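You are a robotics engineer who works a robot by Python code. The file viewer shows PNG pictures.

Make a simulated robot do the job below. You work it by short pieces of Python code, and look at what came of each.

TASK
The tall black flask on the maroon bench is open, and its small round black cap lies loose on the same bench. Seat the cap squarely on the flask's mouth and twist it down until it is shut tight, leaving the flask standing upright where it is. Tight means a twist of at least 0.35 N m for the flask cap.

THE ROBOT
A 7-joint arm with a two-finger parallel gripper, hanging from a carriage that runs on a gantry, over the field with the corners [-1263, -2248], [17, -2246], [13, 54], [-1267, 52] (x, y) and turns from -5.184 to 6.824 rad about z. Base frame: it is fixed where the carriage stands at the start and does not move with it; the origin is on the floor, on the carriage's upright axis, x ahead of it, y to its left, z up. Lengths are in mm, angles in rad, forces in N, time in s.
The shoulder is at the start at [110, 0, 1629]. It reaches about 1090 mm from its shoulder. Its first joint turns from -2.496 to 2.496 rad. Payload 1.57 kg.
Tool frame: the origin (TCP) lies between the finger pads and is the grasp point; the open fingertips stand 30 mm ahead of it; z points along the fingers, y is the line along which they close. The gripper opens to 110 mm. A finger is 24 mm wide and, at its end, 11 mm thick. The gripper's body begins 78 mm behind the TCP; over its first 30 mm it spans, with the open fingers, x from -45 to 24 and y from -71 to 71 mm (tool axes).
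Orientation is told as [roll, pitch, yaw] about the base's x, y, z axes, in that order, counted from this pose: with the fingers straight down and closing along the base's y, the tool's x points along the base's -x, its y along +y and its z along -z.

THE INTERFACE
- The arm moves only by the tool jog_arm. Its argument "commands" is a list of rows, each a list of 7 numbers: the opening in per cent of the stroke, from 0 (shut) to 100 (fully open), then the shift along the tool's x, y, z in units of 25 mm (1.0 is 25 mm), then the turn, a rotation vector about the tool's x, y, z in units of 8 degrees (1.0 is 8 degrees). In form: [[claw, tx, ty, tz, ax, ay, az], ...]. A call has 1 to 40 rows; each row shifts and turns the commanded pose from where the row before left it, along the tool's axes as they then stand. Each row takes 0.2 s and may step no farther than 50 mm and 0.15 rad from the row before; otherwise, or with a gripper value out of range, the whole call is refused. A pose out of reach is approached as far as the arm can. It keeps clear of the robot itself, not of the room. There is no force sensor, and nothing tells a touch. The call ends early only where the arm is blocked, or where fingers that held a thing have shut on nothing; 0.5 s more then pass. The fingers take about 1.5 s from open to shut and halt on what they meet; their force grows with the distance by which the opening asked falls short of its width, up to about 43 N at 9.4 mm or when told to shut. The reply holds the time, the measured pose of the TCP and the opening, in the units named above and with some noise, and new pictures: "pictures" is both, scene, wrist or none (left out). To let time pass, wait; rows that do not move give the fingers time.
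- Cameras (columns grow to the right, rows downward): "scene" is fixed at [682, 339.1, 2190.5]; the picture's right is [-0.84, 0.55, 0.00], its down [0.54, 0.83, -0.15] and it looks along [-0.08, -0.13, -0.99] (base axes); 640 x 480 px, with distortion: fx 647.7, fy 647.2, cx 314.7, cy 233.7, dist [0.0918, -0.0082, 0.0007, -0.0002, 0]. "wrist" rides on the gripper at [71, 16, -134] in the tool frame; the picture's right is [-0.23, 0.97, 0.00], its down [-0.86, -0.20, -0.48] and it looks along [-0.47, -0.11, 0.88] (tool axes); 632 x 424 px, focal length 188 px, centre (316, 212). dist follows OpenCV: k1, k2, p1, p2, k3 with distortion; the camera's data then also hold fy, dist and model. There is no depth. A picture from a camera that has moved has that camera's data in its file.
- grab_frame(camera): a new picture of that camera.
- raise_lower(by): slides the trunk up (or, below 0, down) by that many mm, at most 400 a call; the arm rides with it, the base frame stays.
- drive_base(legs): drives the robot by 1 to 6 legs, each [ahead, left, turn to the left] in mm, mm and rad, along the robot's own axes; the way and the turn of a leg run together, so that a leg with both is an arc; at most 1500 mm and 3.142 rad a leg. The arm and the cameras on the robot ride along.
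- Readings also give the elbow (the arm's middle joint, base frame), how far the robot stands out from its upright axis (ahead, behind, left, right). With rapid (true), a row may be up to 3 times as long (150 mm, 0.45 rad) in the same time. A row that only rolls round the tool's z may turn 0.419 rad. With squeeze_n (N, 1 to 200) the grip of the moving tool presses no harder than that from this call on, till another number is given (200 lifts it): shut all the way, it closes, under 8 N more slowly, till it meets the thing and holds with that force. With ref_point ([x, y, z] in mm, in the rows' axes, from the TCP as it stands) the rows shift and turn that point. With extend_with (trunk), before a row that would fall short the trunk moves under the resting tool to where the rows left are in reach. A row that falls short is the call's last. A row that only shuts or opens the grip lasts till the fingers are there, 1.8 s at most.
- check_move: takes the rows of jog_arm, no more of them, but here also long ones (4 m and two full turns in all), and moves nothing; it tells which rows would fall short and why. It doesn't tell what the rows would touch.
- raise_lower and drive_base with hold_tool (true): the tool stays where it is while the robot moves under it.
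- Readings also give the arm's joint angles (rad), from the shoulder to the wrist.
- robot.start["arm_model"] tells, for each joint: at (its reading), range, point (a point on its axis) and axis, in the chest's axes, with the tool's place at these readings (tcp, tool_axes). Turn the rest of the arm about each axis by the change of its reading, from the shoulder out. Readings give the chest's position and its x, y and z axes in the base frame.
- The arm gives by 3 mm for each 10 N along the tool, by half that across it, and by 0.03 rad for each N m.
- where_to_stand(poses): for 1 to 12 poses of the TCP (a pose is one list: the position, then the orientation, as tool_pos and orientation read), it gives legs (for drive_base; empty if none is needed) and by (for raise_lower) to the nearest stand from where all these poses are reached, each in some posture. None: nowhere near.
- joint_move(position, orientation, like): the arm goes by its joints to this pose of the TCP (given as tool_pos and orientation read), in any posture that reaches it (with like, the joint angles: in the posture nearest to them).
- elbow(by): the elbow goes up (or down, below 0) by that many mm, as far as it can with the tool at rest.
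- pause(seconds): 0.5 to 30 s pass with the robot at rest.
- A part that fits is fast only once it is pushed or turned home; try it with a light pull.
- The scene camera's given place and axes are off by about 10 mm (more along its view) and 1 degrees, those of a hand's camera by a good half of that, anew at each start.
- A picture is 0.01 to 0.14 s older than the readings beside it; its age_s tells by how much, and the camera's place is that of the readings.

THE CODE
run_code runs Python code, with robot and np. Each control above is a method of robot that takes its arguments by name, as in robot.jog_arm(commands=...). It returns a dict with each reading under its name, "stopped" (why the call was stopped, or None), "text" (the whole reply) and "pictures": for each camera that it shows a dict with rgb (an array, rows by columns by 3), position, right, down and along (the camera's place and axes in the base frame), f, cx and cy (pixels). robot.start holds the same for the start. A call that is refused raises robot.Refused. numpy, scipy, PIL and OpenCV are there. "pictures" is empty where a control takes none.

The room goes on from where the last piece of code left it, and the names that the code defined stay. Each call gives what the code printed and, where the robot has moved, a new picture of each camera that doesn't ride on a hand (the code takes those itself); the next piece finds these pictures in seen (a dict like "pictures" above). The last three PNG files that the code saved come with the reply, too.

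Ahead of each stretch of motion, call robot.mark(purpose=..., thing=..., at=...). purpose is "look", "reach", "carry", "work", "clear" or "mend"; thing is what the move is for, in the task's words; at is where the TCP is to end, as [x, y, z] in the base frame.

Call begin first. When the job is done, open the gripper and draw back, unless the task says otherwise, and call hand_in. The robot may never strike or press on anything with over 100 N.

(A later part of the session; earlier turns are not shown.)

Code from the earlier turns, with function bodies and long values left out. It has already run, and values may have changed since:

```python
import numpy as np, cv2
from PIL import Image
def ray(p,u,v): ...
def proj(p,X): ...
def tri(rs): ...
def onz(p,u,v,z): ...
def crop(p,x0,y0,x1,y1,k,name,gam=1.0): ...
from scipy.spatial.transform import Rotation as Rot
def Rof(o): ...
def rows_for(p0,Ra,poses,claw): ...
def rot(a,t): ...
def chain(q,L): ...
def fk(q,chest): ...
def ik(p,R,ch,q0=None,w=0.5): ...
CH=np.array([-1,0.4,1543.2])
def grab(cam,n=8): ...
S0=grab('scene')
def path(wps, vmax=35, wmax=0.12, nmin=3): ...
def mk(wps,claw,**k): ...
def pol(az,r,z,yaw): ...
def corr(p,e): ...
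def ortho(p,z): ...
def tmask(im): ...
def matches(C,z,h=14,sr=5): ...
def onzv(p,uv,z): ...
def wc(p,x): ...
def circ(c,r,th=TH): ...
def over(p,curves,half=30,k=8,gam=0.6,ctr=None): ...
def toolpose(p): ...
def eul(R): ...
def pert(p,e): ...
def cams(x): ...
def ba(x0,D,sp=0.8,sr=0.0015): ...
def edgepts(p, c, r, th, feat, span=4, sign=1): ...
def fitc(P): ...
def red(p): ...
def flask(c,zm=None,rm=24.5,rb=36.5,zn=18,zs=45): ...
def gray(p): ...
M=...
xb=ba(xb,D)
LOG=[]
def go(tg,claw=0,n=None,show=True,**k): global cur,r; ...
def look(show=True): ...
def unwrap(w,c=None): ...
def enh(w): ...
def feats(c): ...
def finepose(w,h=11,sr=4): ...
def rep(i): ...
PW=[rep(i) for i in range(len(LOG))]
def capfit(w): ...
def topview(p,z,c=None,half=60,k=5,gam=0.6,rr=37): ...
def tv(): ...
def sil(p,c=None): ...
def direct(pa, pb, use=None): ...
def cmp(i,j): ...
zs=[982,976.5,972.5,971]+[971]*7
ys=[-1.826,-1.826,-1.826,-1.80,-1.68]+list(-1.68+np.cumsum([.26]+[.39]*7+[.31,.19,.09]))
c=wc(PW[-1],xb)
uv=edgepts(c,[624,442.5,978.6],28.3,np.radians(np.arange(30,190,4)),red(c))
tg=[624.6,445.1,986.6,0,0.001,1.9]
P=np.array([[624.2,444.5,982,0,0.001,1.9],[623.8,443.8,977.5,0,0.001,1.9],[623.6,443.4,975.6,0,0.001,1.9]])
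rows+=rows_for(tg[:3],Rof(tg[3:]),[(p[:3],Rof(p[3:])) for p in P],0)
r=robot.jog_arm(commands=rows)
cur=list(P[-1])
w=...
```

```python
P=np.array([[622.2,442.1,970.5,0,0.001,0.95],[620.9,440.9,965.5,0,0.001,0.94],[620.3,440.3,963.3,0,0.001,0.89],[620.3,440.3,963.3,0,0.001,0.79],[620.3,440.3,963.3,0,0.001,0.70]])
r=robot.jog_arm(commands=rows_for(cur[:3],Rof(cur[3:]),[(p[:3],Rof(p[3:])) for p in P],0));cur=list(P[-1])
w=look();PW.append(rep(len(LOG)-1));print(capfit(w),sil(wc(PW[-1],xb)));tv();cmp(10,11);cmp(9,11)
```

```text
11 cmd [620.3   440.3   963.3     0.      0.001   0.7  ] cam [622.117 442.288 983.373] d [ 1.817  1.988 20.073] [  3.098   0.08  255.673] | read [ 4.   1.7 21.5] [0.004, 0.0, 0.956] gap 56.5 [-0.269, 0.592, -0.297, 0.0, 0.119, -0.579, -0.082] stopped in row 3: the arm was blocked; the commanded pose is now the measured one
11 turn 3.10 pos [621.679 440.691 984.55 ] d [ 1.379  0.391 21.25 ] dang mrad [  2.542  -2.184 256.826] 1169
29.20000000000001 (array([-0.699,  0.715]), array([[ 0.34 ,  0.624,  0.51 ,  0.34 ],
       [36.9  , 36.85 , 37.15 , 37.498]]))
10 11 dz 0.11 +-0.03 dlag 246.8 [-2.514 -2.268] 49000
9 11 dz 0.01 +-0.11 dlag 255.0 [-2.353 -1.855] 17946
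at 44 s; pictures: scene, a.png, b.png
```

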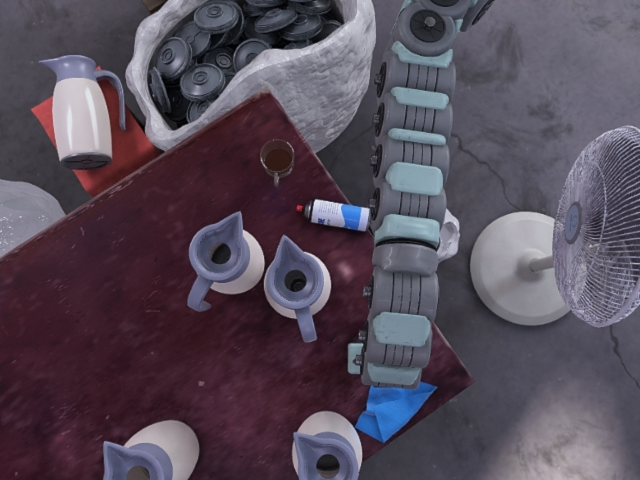

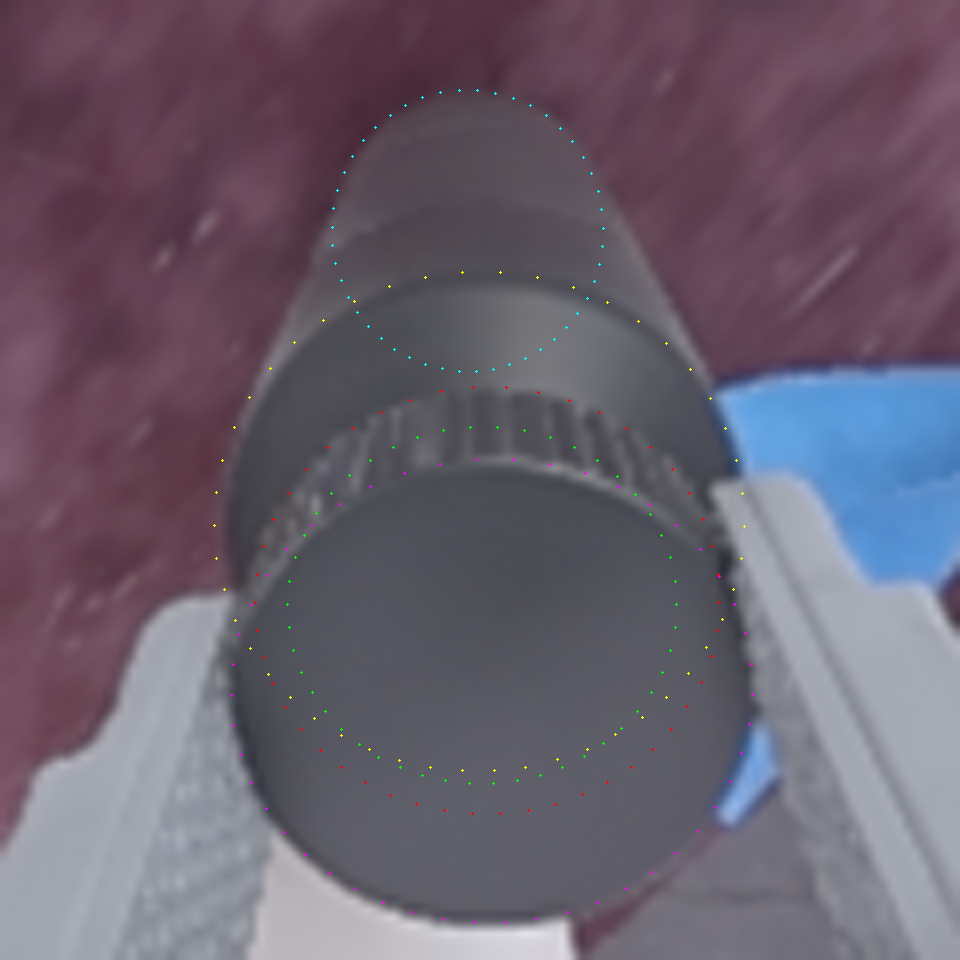

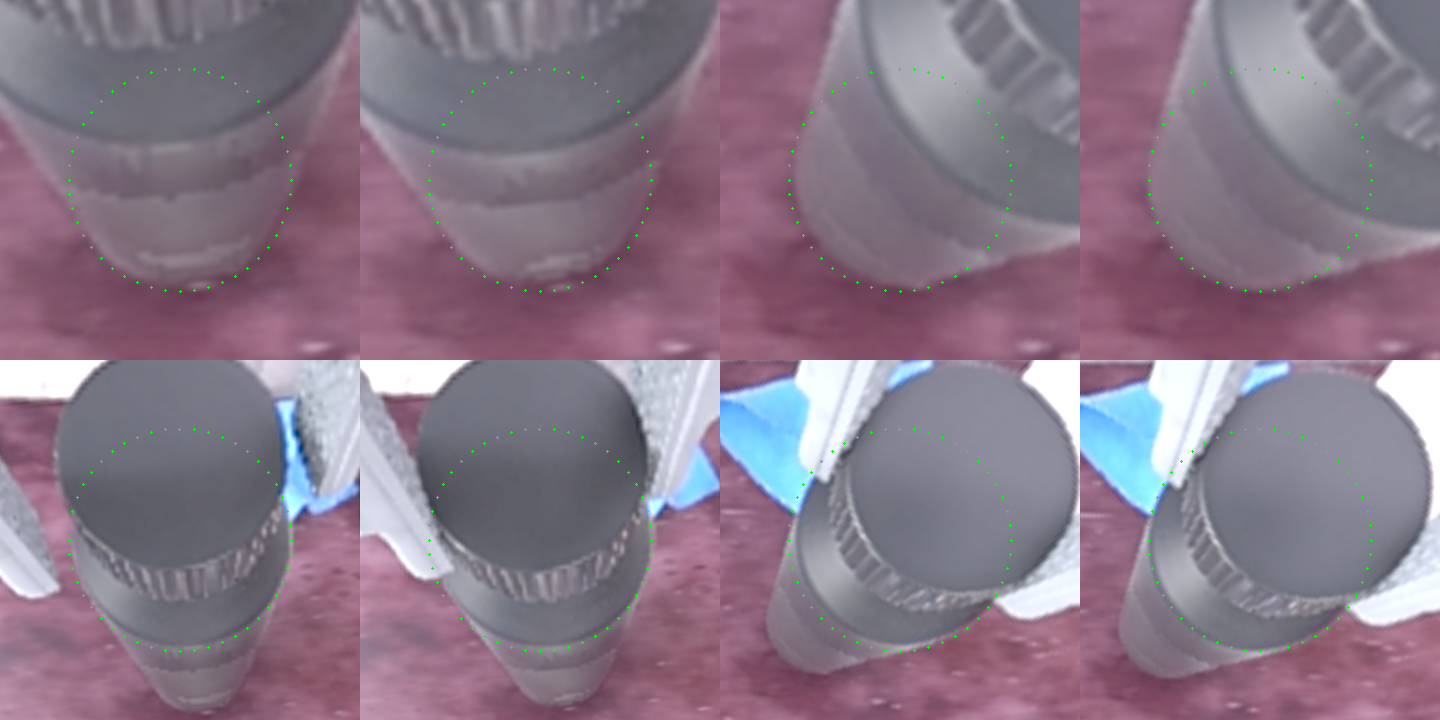

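```python
for i,(cm,rd,w) in enumerate(LOG):
    q=np.array(rd['joint angles']);pf,Rf,_=fk(q,np.array([-0.3,-2.1,1293.2]))
    print(i,rd['time_s'],rd['chest position'],np.array(rd['chest axes'])[2]*1000,np.array(rd['chest axes'])[0,1]*1000,rd['robot x, y, heading'],rd['trunk travel left (down, up)'],'fk',pf,(eul(Rf)-cm[3:])*1000)
q=np.array(LOG[5][1]['joint angles']);p0,R_,_=fk(q,CH);J=[]
for j in range(7):
    dq=np.zeros(7);dq[j]=1e-4;p1,R1,_=fk(q+dq,CH);J.append(np.r_[(p1-p0)/1e-4,Rot.from_matrix(R1@R_.T).as_rotvec()/1e-4])
print(np.array(J).T)
```

```text
0 23.0 [-0.3, -2.3, 1293.2] [   0.1    0.1 1000. ] 0.0 [3.7, 1.7, -0.0] [-232.0, 363.0] fk [623.114 441.157 990.142] [   -0.998     4.539 -6286.982]
1 24.3 [1.5, 1.1, 1295.4] [  -0.8   -0.8 1000. ] 0.0 [3.7, 1.7, -0.0] [-232.0, 363.0] fk [624.763 439.896 989.045] [   -3.191     2.798 -6288.964]
2 26.6 [1.4, 0.7, 1295.0] [  -0.7   -0.4 1000. ] -0.1 [3.7, 1.7, -0.0] [-232.0, 363.0] fk [624.675 438.748 987.392] [-0.032  2.224  1.074]
3 29.0 [1.5, -0.5, 1286.5] [  -1.    -0.3 1000. ] -0.1 [3.7, 1.7, -0.0] [-232.0, 363.0] fk [622.493 441.216 992.128] [-5.947  1.321  3.96 ]
4 30.9 [1.5, 1.2, 1289.1] [  -1.3   -1.2 1000. ] 0.1 [3.7, 1.7, -0.0] [-225.0, 370.0] fk [624.401 441.481 990.226] [1.68  1.412 8.133]
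5 32.5 [2.6, 2.5, 1289.8] [  -2.6   -2.2 1000. ] -0.1 [3.8, 1.7, -0.0] [-225.0, 370.0] fk [624.633 440.36  987.901] [-0.172 -0.081 11.222]
6 33.8 [-0.4, -0.9, 1289.3] [  -0.5   -0.3 1000. ] 0.0 [3.7, 1.7, -0.0] [-228.0, 367.0] fk [622.283 440.23  989.203] [ -3.238   3.571 155.32 ]
7 36.1 [-0.3, -0.7, 1289.3] [  -0.6   -0.5 1000. ] 0.0 [3.7, 1.7, -0.0] [-228.0, 367.0] fk [624.531 440.188 991.568] [ -2.188   9.899 212.027]
8 39.9 [1.3, -0.4, 1290.3] [   0.    -0.1 1000. ] 0.0 [3.7, 1.7, -0.0] [-228.0, 367.0] fk [622.666 438.504 989.015] [1.151 5.76  1.314]
9 41.6 [1.6, 0.9, 1289.5] [  -1.2   -1.1 1000. ] 0.1 [3.7, 1.7, -0.0] [-228.0, 367.0] fk [622.246 439.838 986.512] [6.225 6.034 0.663]
10 43.4 [0.1, 1.9, 1288.7] [  -1.4   -1.1 1000. ] 0.2 [3.7, 1.7, -0.0] [-228.0, 367.0] fk [622.031 440.617 987.754] [ 2.72   5.234 10.614]
11 44.4 [0.5, 0.1, 1287.7] [  -0.5   -0.5 1000. ] -0.1 [3.7, 1.7, -0.0] [-228.0, 367.0] fk [623.087 440.249 992.145] [  2.565  -4.576 255.401]
[[ 442.434  747.76   728.67   625.524 -247.87   537.333    0.   ]
 [-514.955  221.513 -590.194  873.248  209.878  634.626    0.   ]
 [   0.    1727.793   84.173 1253.793   -0.042  133.256    0.   ]
 [  -0.       0.852    0.3      2.995    0.632    2.289    0.   ]
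 [   0.      -2.876    0.089   -2.629    0.747   -1.939   -0.   ]
 [  -1.       0.      -1.975    0.337    0.207    0.001   -1.   ]]
at 44 s; pictures: none, as the robot has not moved
```

```python
cur=[621.7,440.7,984.55,0.002,0.0,0.9568]
dz=np.array([4.5,9,12,13.3,13.3,13.3,13.3,13.3]);dy=np.array([0,0,0.01,0.04,0.09,0.14,0.19,0.22])
P=np.array([[621.7-2.2*a/13.3,440.7-2.3*a/13.3,984.55-a,0.002,0,0.9568-b] for a,b in zip(dz,dy)])
r=robot.jog_arm(commands=rows_for(cur[:3],Rof(cur[3:]),[(p[:3],Rof(p[3:])) for p in P],0));cur=list(P[-1])
print(r['chest axes'])
w=look();PW.append(rep(len(LOG)-1));print(capfit(w),sil(wc(PW[-1],xb)));tv();cmp(11,12);cmp(10,12)
```

```text
[[1.0, -0.0001, 0.0023], [0.0001, 1.0, 0.0017], [-0.0023, -0.0017, 1.0]]
12 cmd [619.5   438.4   971.25    0.002   0.      0.737] cam [622.898 441.438 984.919] d [ 3.398  3.038 13.669] [-0.037  0.683 13.316] | read [ 4.7   4.6  14.35] [0.001, 0.001, 0.749] gap 56.5 [-0.255, 0.576, -0.305, 0.016, 0.094, -0.59, 0.131] None
12 turn 3.06 pos [624.112 441.262 984.416] d [ 4.612  2.862 13.166] dang mrad [-1.732 -0.675 12.001] 1117
29.100000000000033 (array([-0.545,  0.838]), array([[-1.717, -1.717, -1.317, -1.317],
       [35.997, 36.198, 36.048, 36.349]]))
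11 12 dz -0.14 +-0.04 dlag -244.7 [2.352 0.456] 43851
10 12 dz -0.01 +-0.04 dlag 2.0 [-0.118 -1.687] 43928
at 47 s; pictures: scene, a.png, b.png
```

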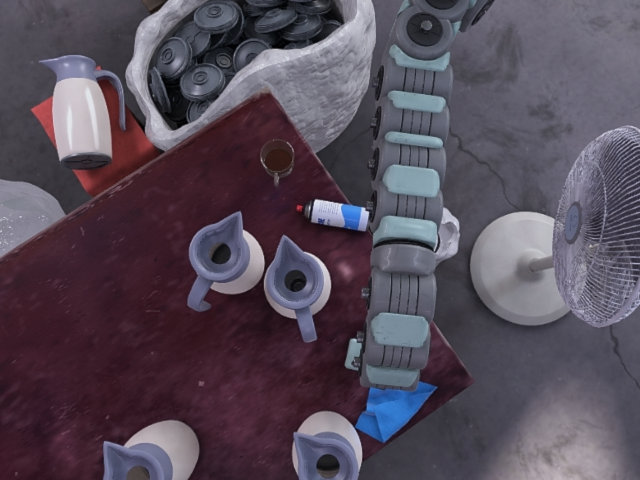

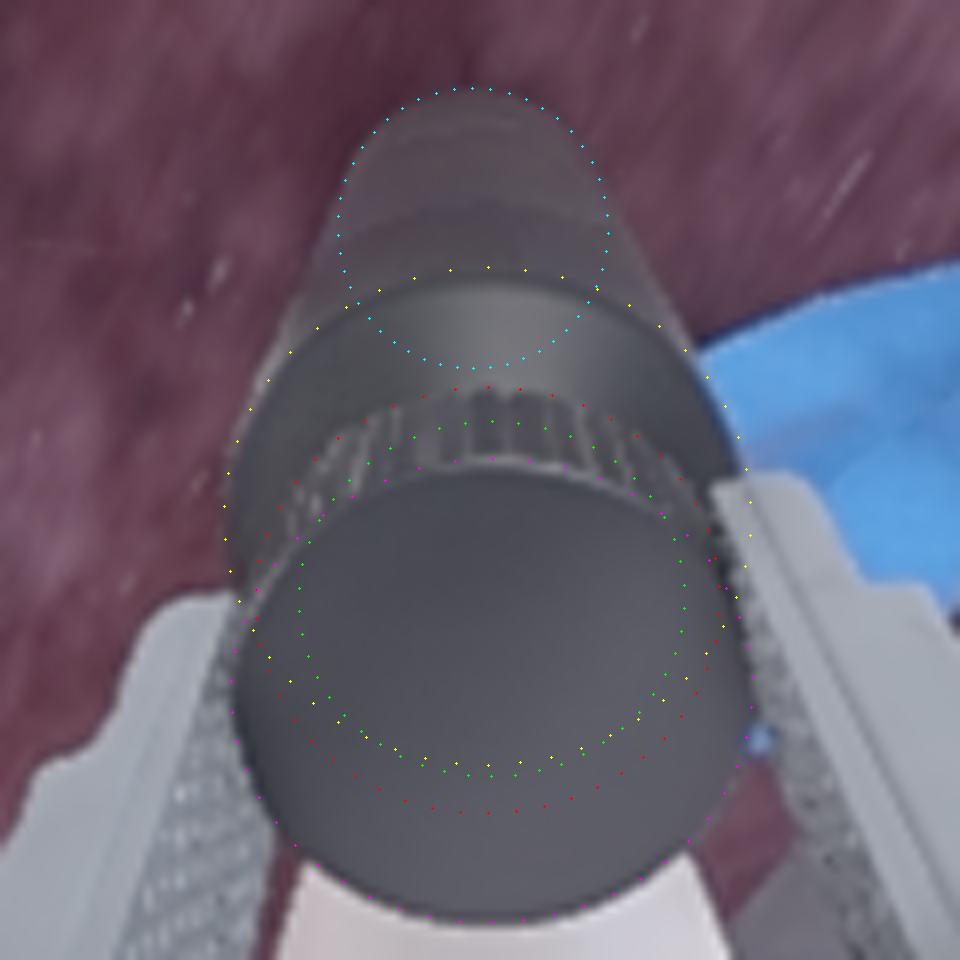

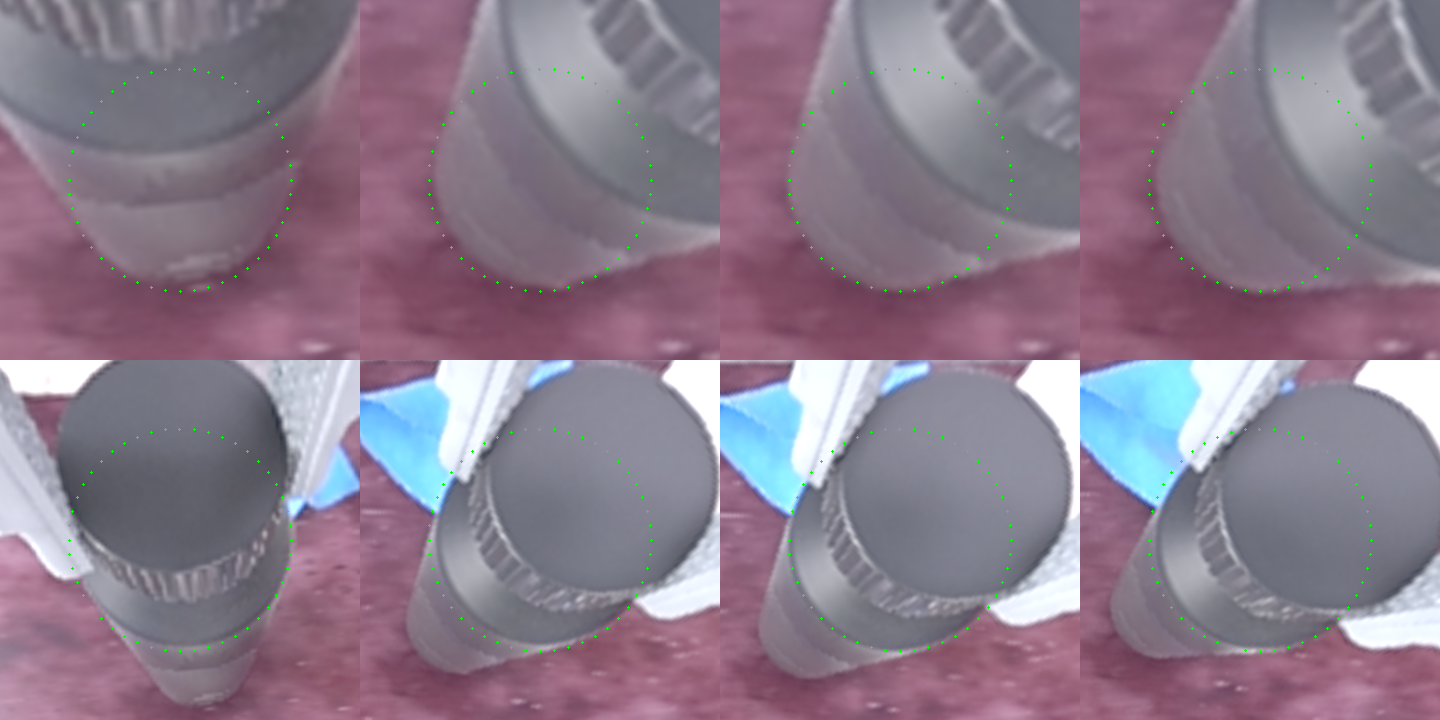

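```python
y=cur[5]
P=np.array([[619.2,438.1,969.55,0.002,0,y-0.03],[619.2,438.1,969.55,0.002,0,y-0.075],[619.2,438.1,969.55,0.002,0,y-0.11]])
r=robot.jog_arm(commands=rows_for(cur[:3],Rof(cur[3:]),[(p[:3],Rof(p[3:])) for p in P],0));cur=list(P[-1])
print(r['chest axes'])
w=look();PW.append(rep(len(LOG)-1));cmp(12,13)
if r['stopped'] is None:
    robot.mark(purpose='clear',thing='flask cap',at=[623,442,1080])
    w=go([622.8,442.2,987.2,0.002,0,cur[5]],n=4);print(r['chest axes'])
    PW.append(rep(len(LOG)-1));cmp(13,14);print(sil(wc(PW[-1],xb)))
```

```text
[[1.0, 0.0001, 0.0023], [-0.0001, 1.0, 0.0017], [-0.0023, -0.0017, 1.0]]
13 cmd [619.2   438.1   969.55    0.002   0.      0.627] cam [623.914 442.304 983.222] d [ 4.714  4.204 13.672] [ 0.761  1.874 18.192] | read [ 4.5   5.2  16.05] [0.002, -0.001, 0.645] gap 56.5 [-0.253, 0.578, -0.307, 0.014, 0.098, -0.588, 0.234] None
13 turn 3.17 pos [623.585 441.482 984.395] d [ 4.385  3.382 14.845] dang mrad [-0.008 -0.882 21.354] 961
12 13 dz 0.01 +-0.03 dlag 9.3 [-0.491  0.335] 46449
14 cmd [622.8   442.2   987.2     0.002   0.      0.627] cam [621.698 442.701 984.337] d [-1.102  0.501 -2.863] [-3.384 -0.201 -0.064] | read [ 0.7 -0.3 -1.5] [-0.003, 0.0, 0.627] gap 56.5 [-0.279, 0.579, -0.293, 0.012, 0.093, -0.588, 0.248] None
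[[1.0, 0.0, 0.0001], [0.0, 1.0, 0.0], [-0.0001, 0.0, 1.0]]
14 turn 3.17 pos [621.942 441.477 984.516] d [-0.858 -0.723 -2.684] dang mrad [-3.999  0.003 -0.276] 910
13 14 dz 0.22 +-0.03 dlag -21.7 [-1.601  0.021] 46229
(array([-0.42 ,  0.907]), array([[-0.91 , -1.08 , -0.967, -1.422],
       [36.6  , 36.85 , 37.15 , 36.45 ]]))
at 49 s; pictures: scene, a.png
```

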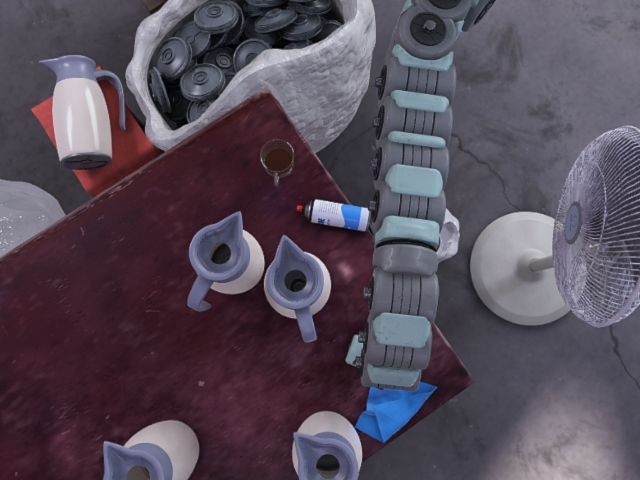

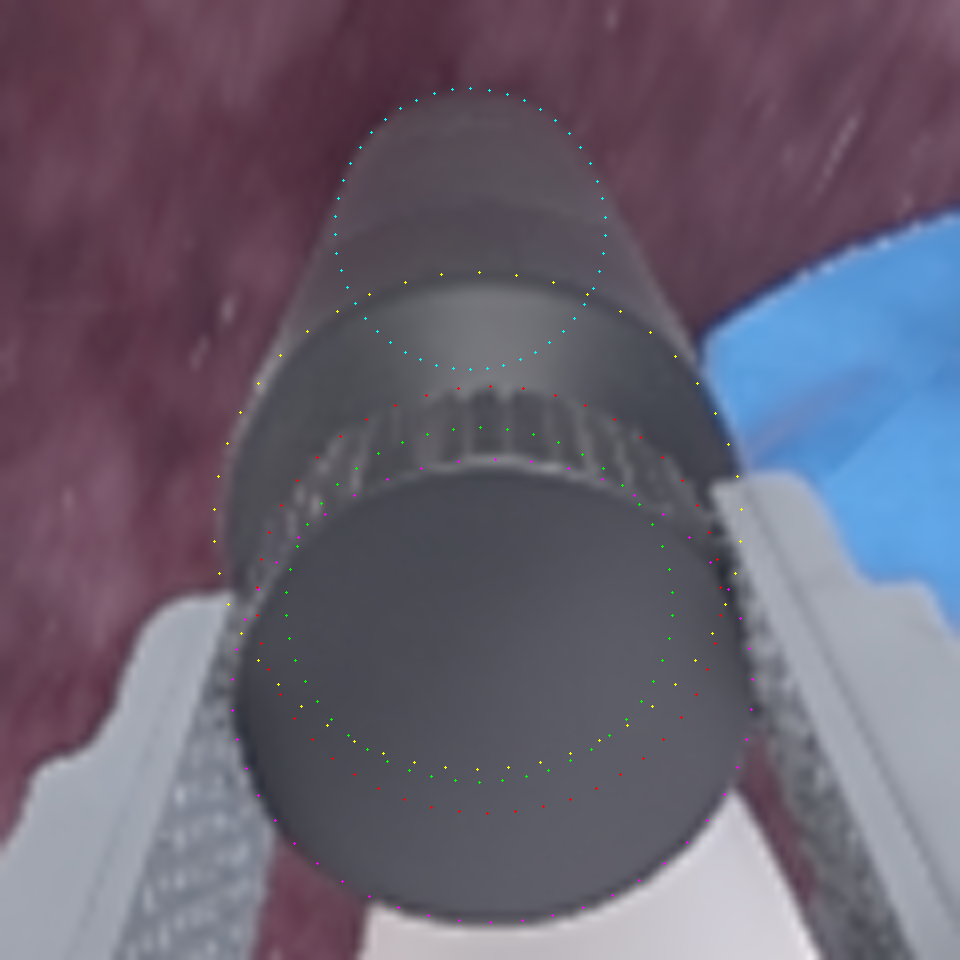

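```python
robot.mark(purpose='clear',thing='flask cap',at=[623,442,1075])
tg=[622.8,442.2,1076,0.002,0,cur[5]]
rows=[[100,0,0,0,0,0,0]]+mk([cur,tg],100,vmax=25)
c=robot.check_move(commands=rows)['text'];print(c)
r=robot.jog_arm(commands=rows,**({} if 'every row' in c else {'extend_with':'trunk'}));cur=tg;print(r['text'])
w=grab('wrist');a,e,n,pw=finepose(w);c=wc(pw,xb);print(a,sil(c))
crop(w,0,0,632,424,2,'wrist.png',0.8)
Image.fromarray(over(c,flask(M,rm=24,zn=24,zs=49)[2:]+[circ([M[0],M[1],978.6],28.3),circ([M[0],M[1],953.6],28.6)],50,9,ctr=(316,160))).save('a.png')
S1=grab('scene');Image.fromarray(np.hstack([S1['rgb'],np.clip(np.abs(S1['rgbf']-S0['rgbf'])*4,0,255).astype(np.uint8)])).save('b.png')
```

```text
every row is in reach
time_s: 52.9
tool_pos: [623.2, 442.5, 1073.8]
orientation: [0.003, 0.003, 0.625]
finger_gap: 109.9
joint angles: [-0.384, 0.625, -0.213, 0.019, 0.134, -0.642, 0.213]
elbow: [481.3, 281.3, 1335.2]
joints allow a turn about the tool's z of: [2.793, -3.142]
trunk travel left (down, up): [-228.0, 367.0]
robot x, y, heading: [3.7, 1.7, -0.0]
stands out: [691.0, 140.0, 510.0, 100.0]
chest position: [-0.0, -0.6, 1292.2]
chest axes: [[1.0, 0.0, 0.0], [0.0, 1.0, 0.0], [0.0, 0.0, 1.0]]
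[ 622.322  441.103 1072.973] (array([-0.431,  0.902]), array([[-0.855, -0.912, -0.969, -0.798],
       [37.249, 37.697, 37.845, 37.994]]))
at 53 s; pictures: scene, wrist.png, a.png, b.png
```

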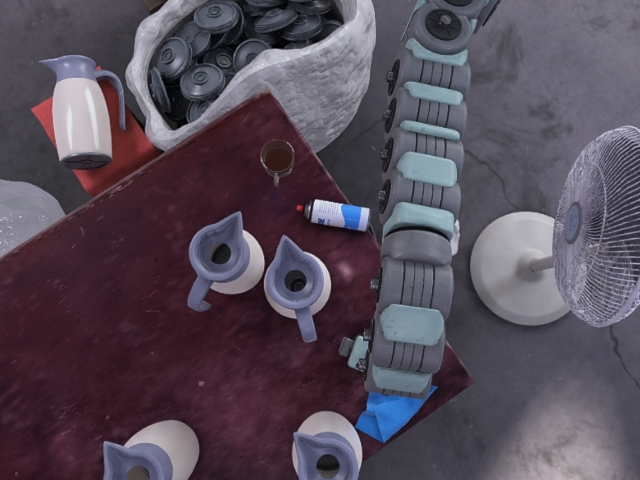

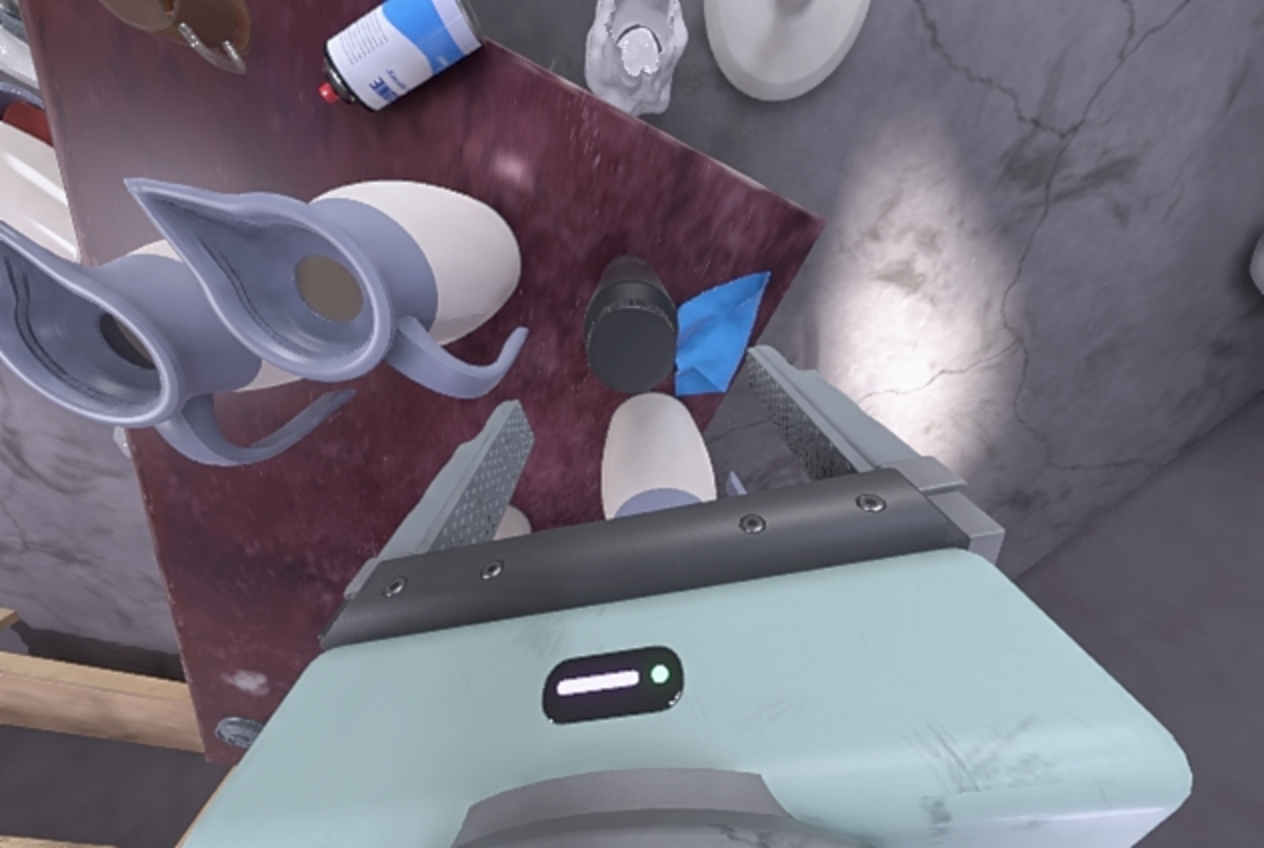

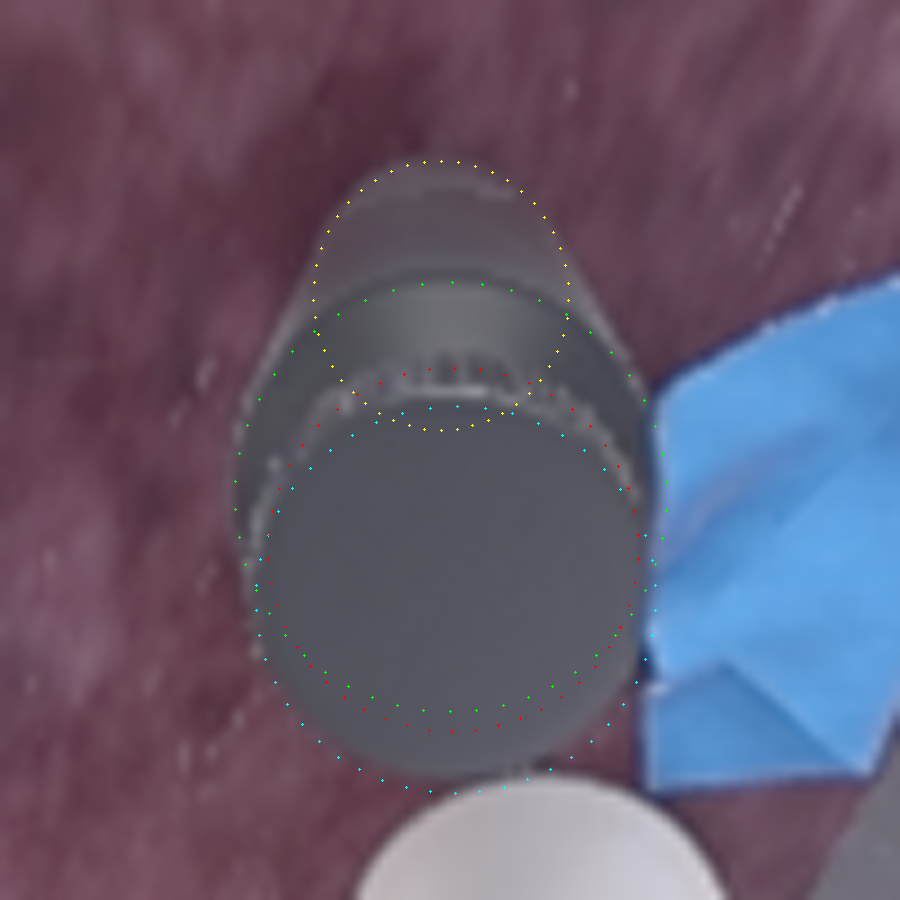

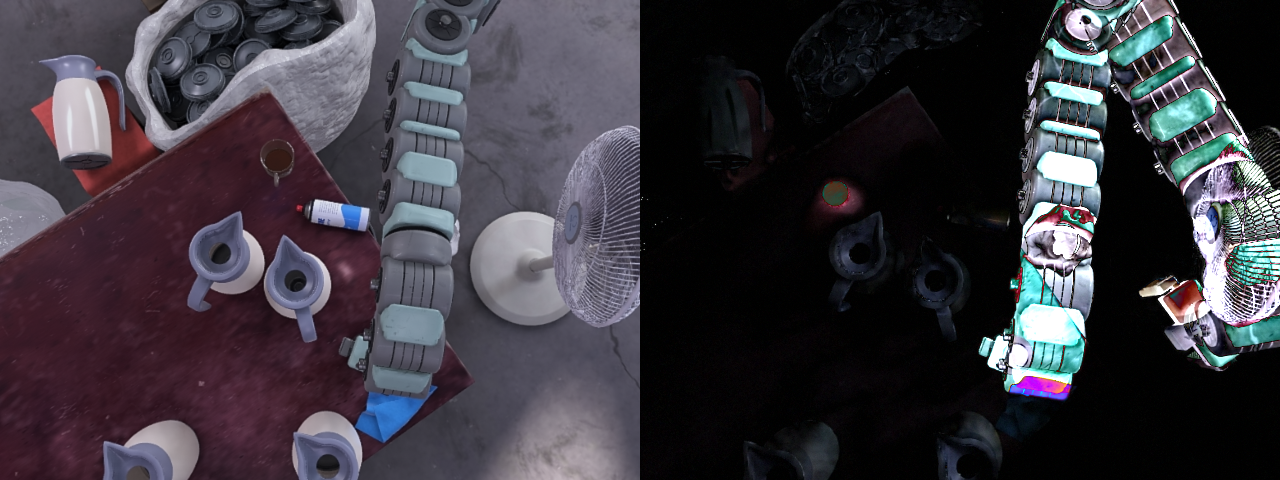

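Request:
hand_in()

```text
Handed in.
```

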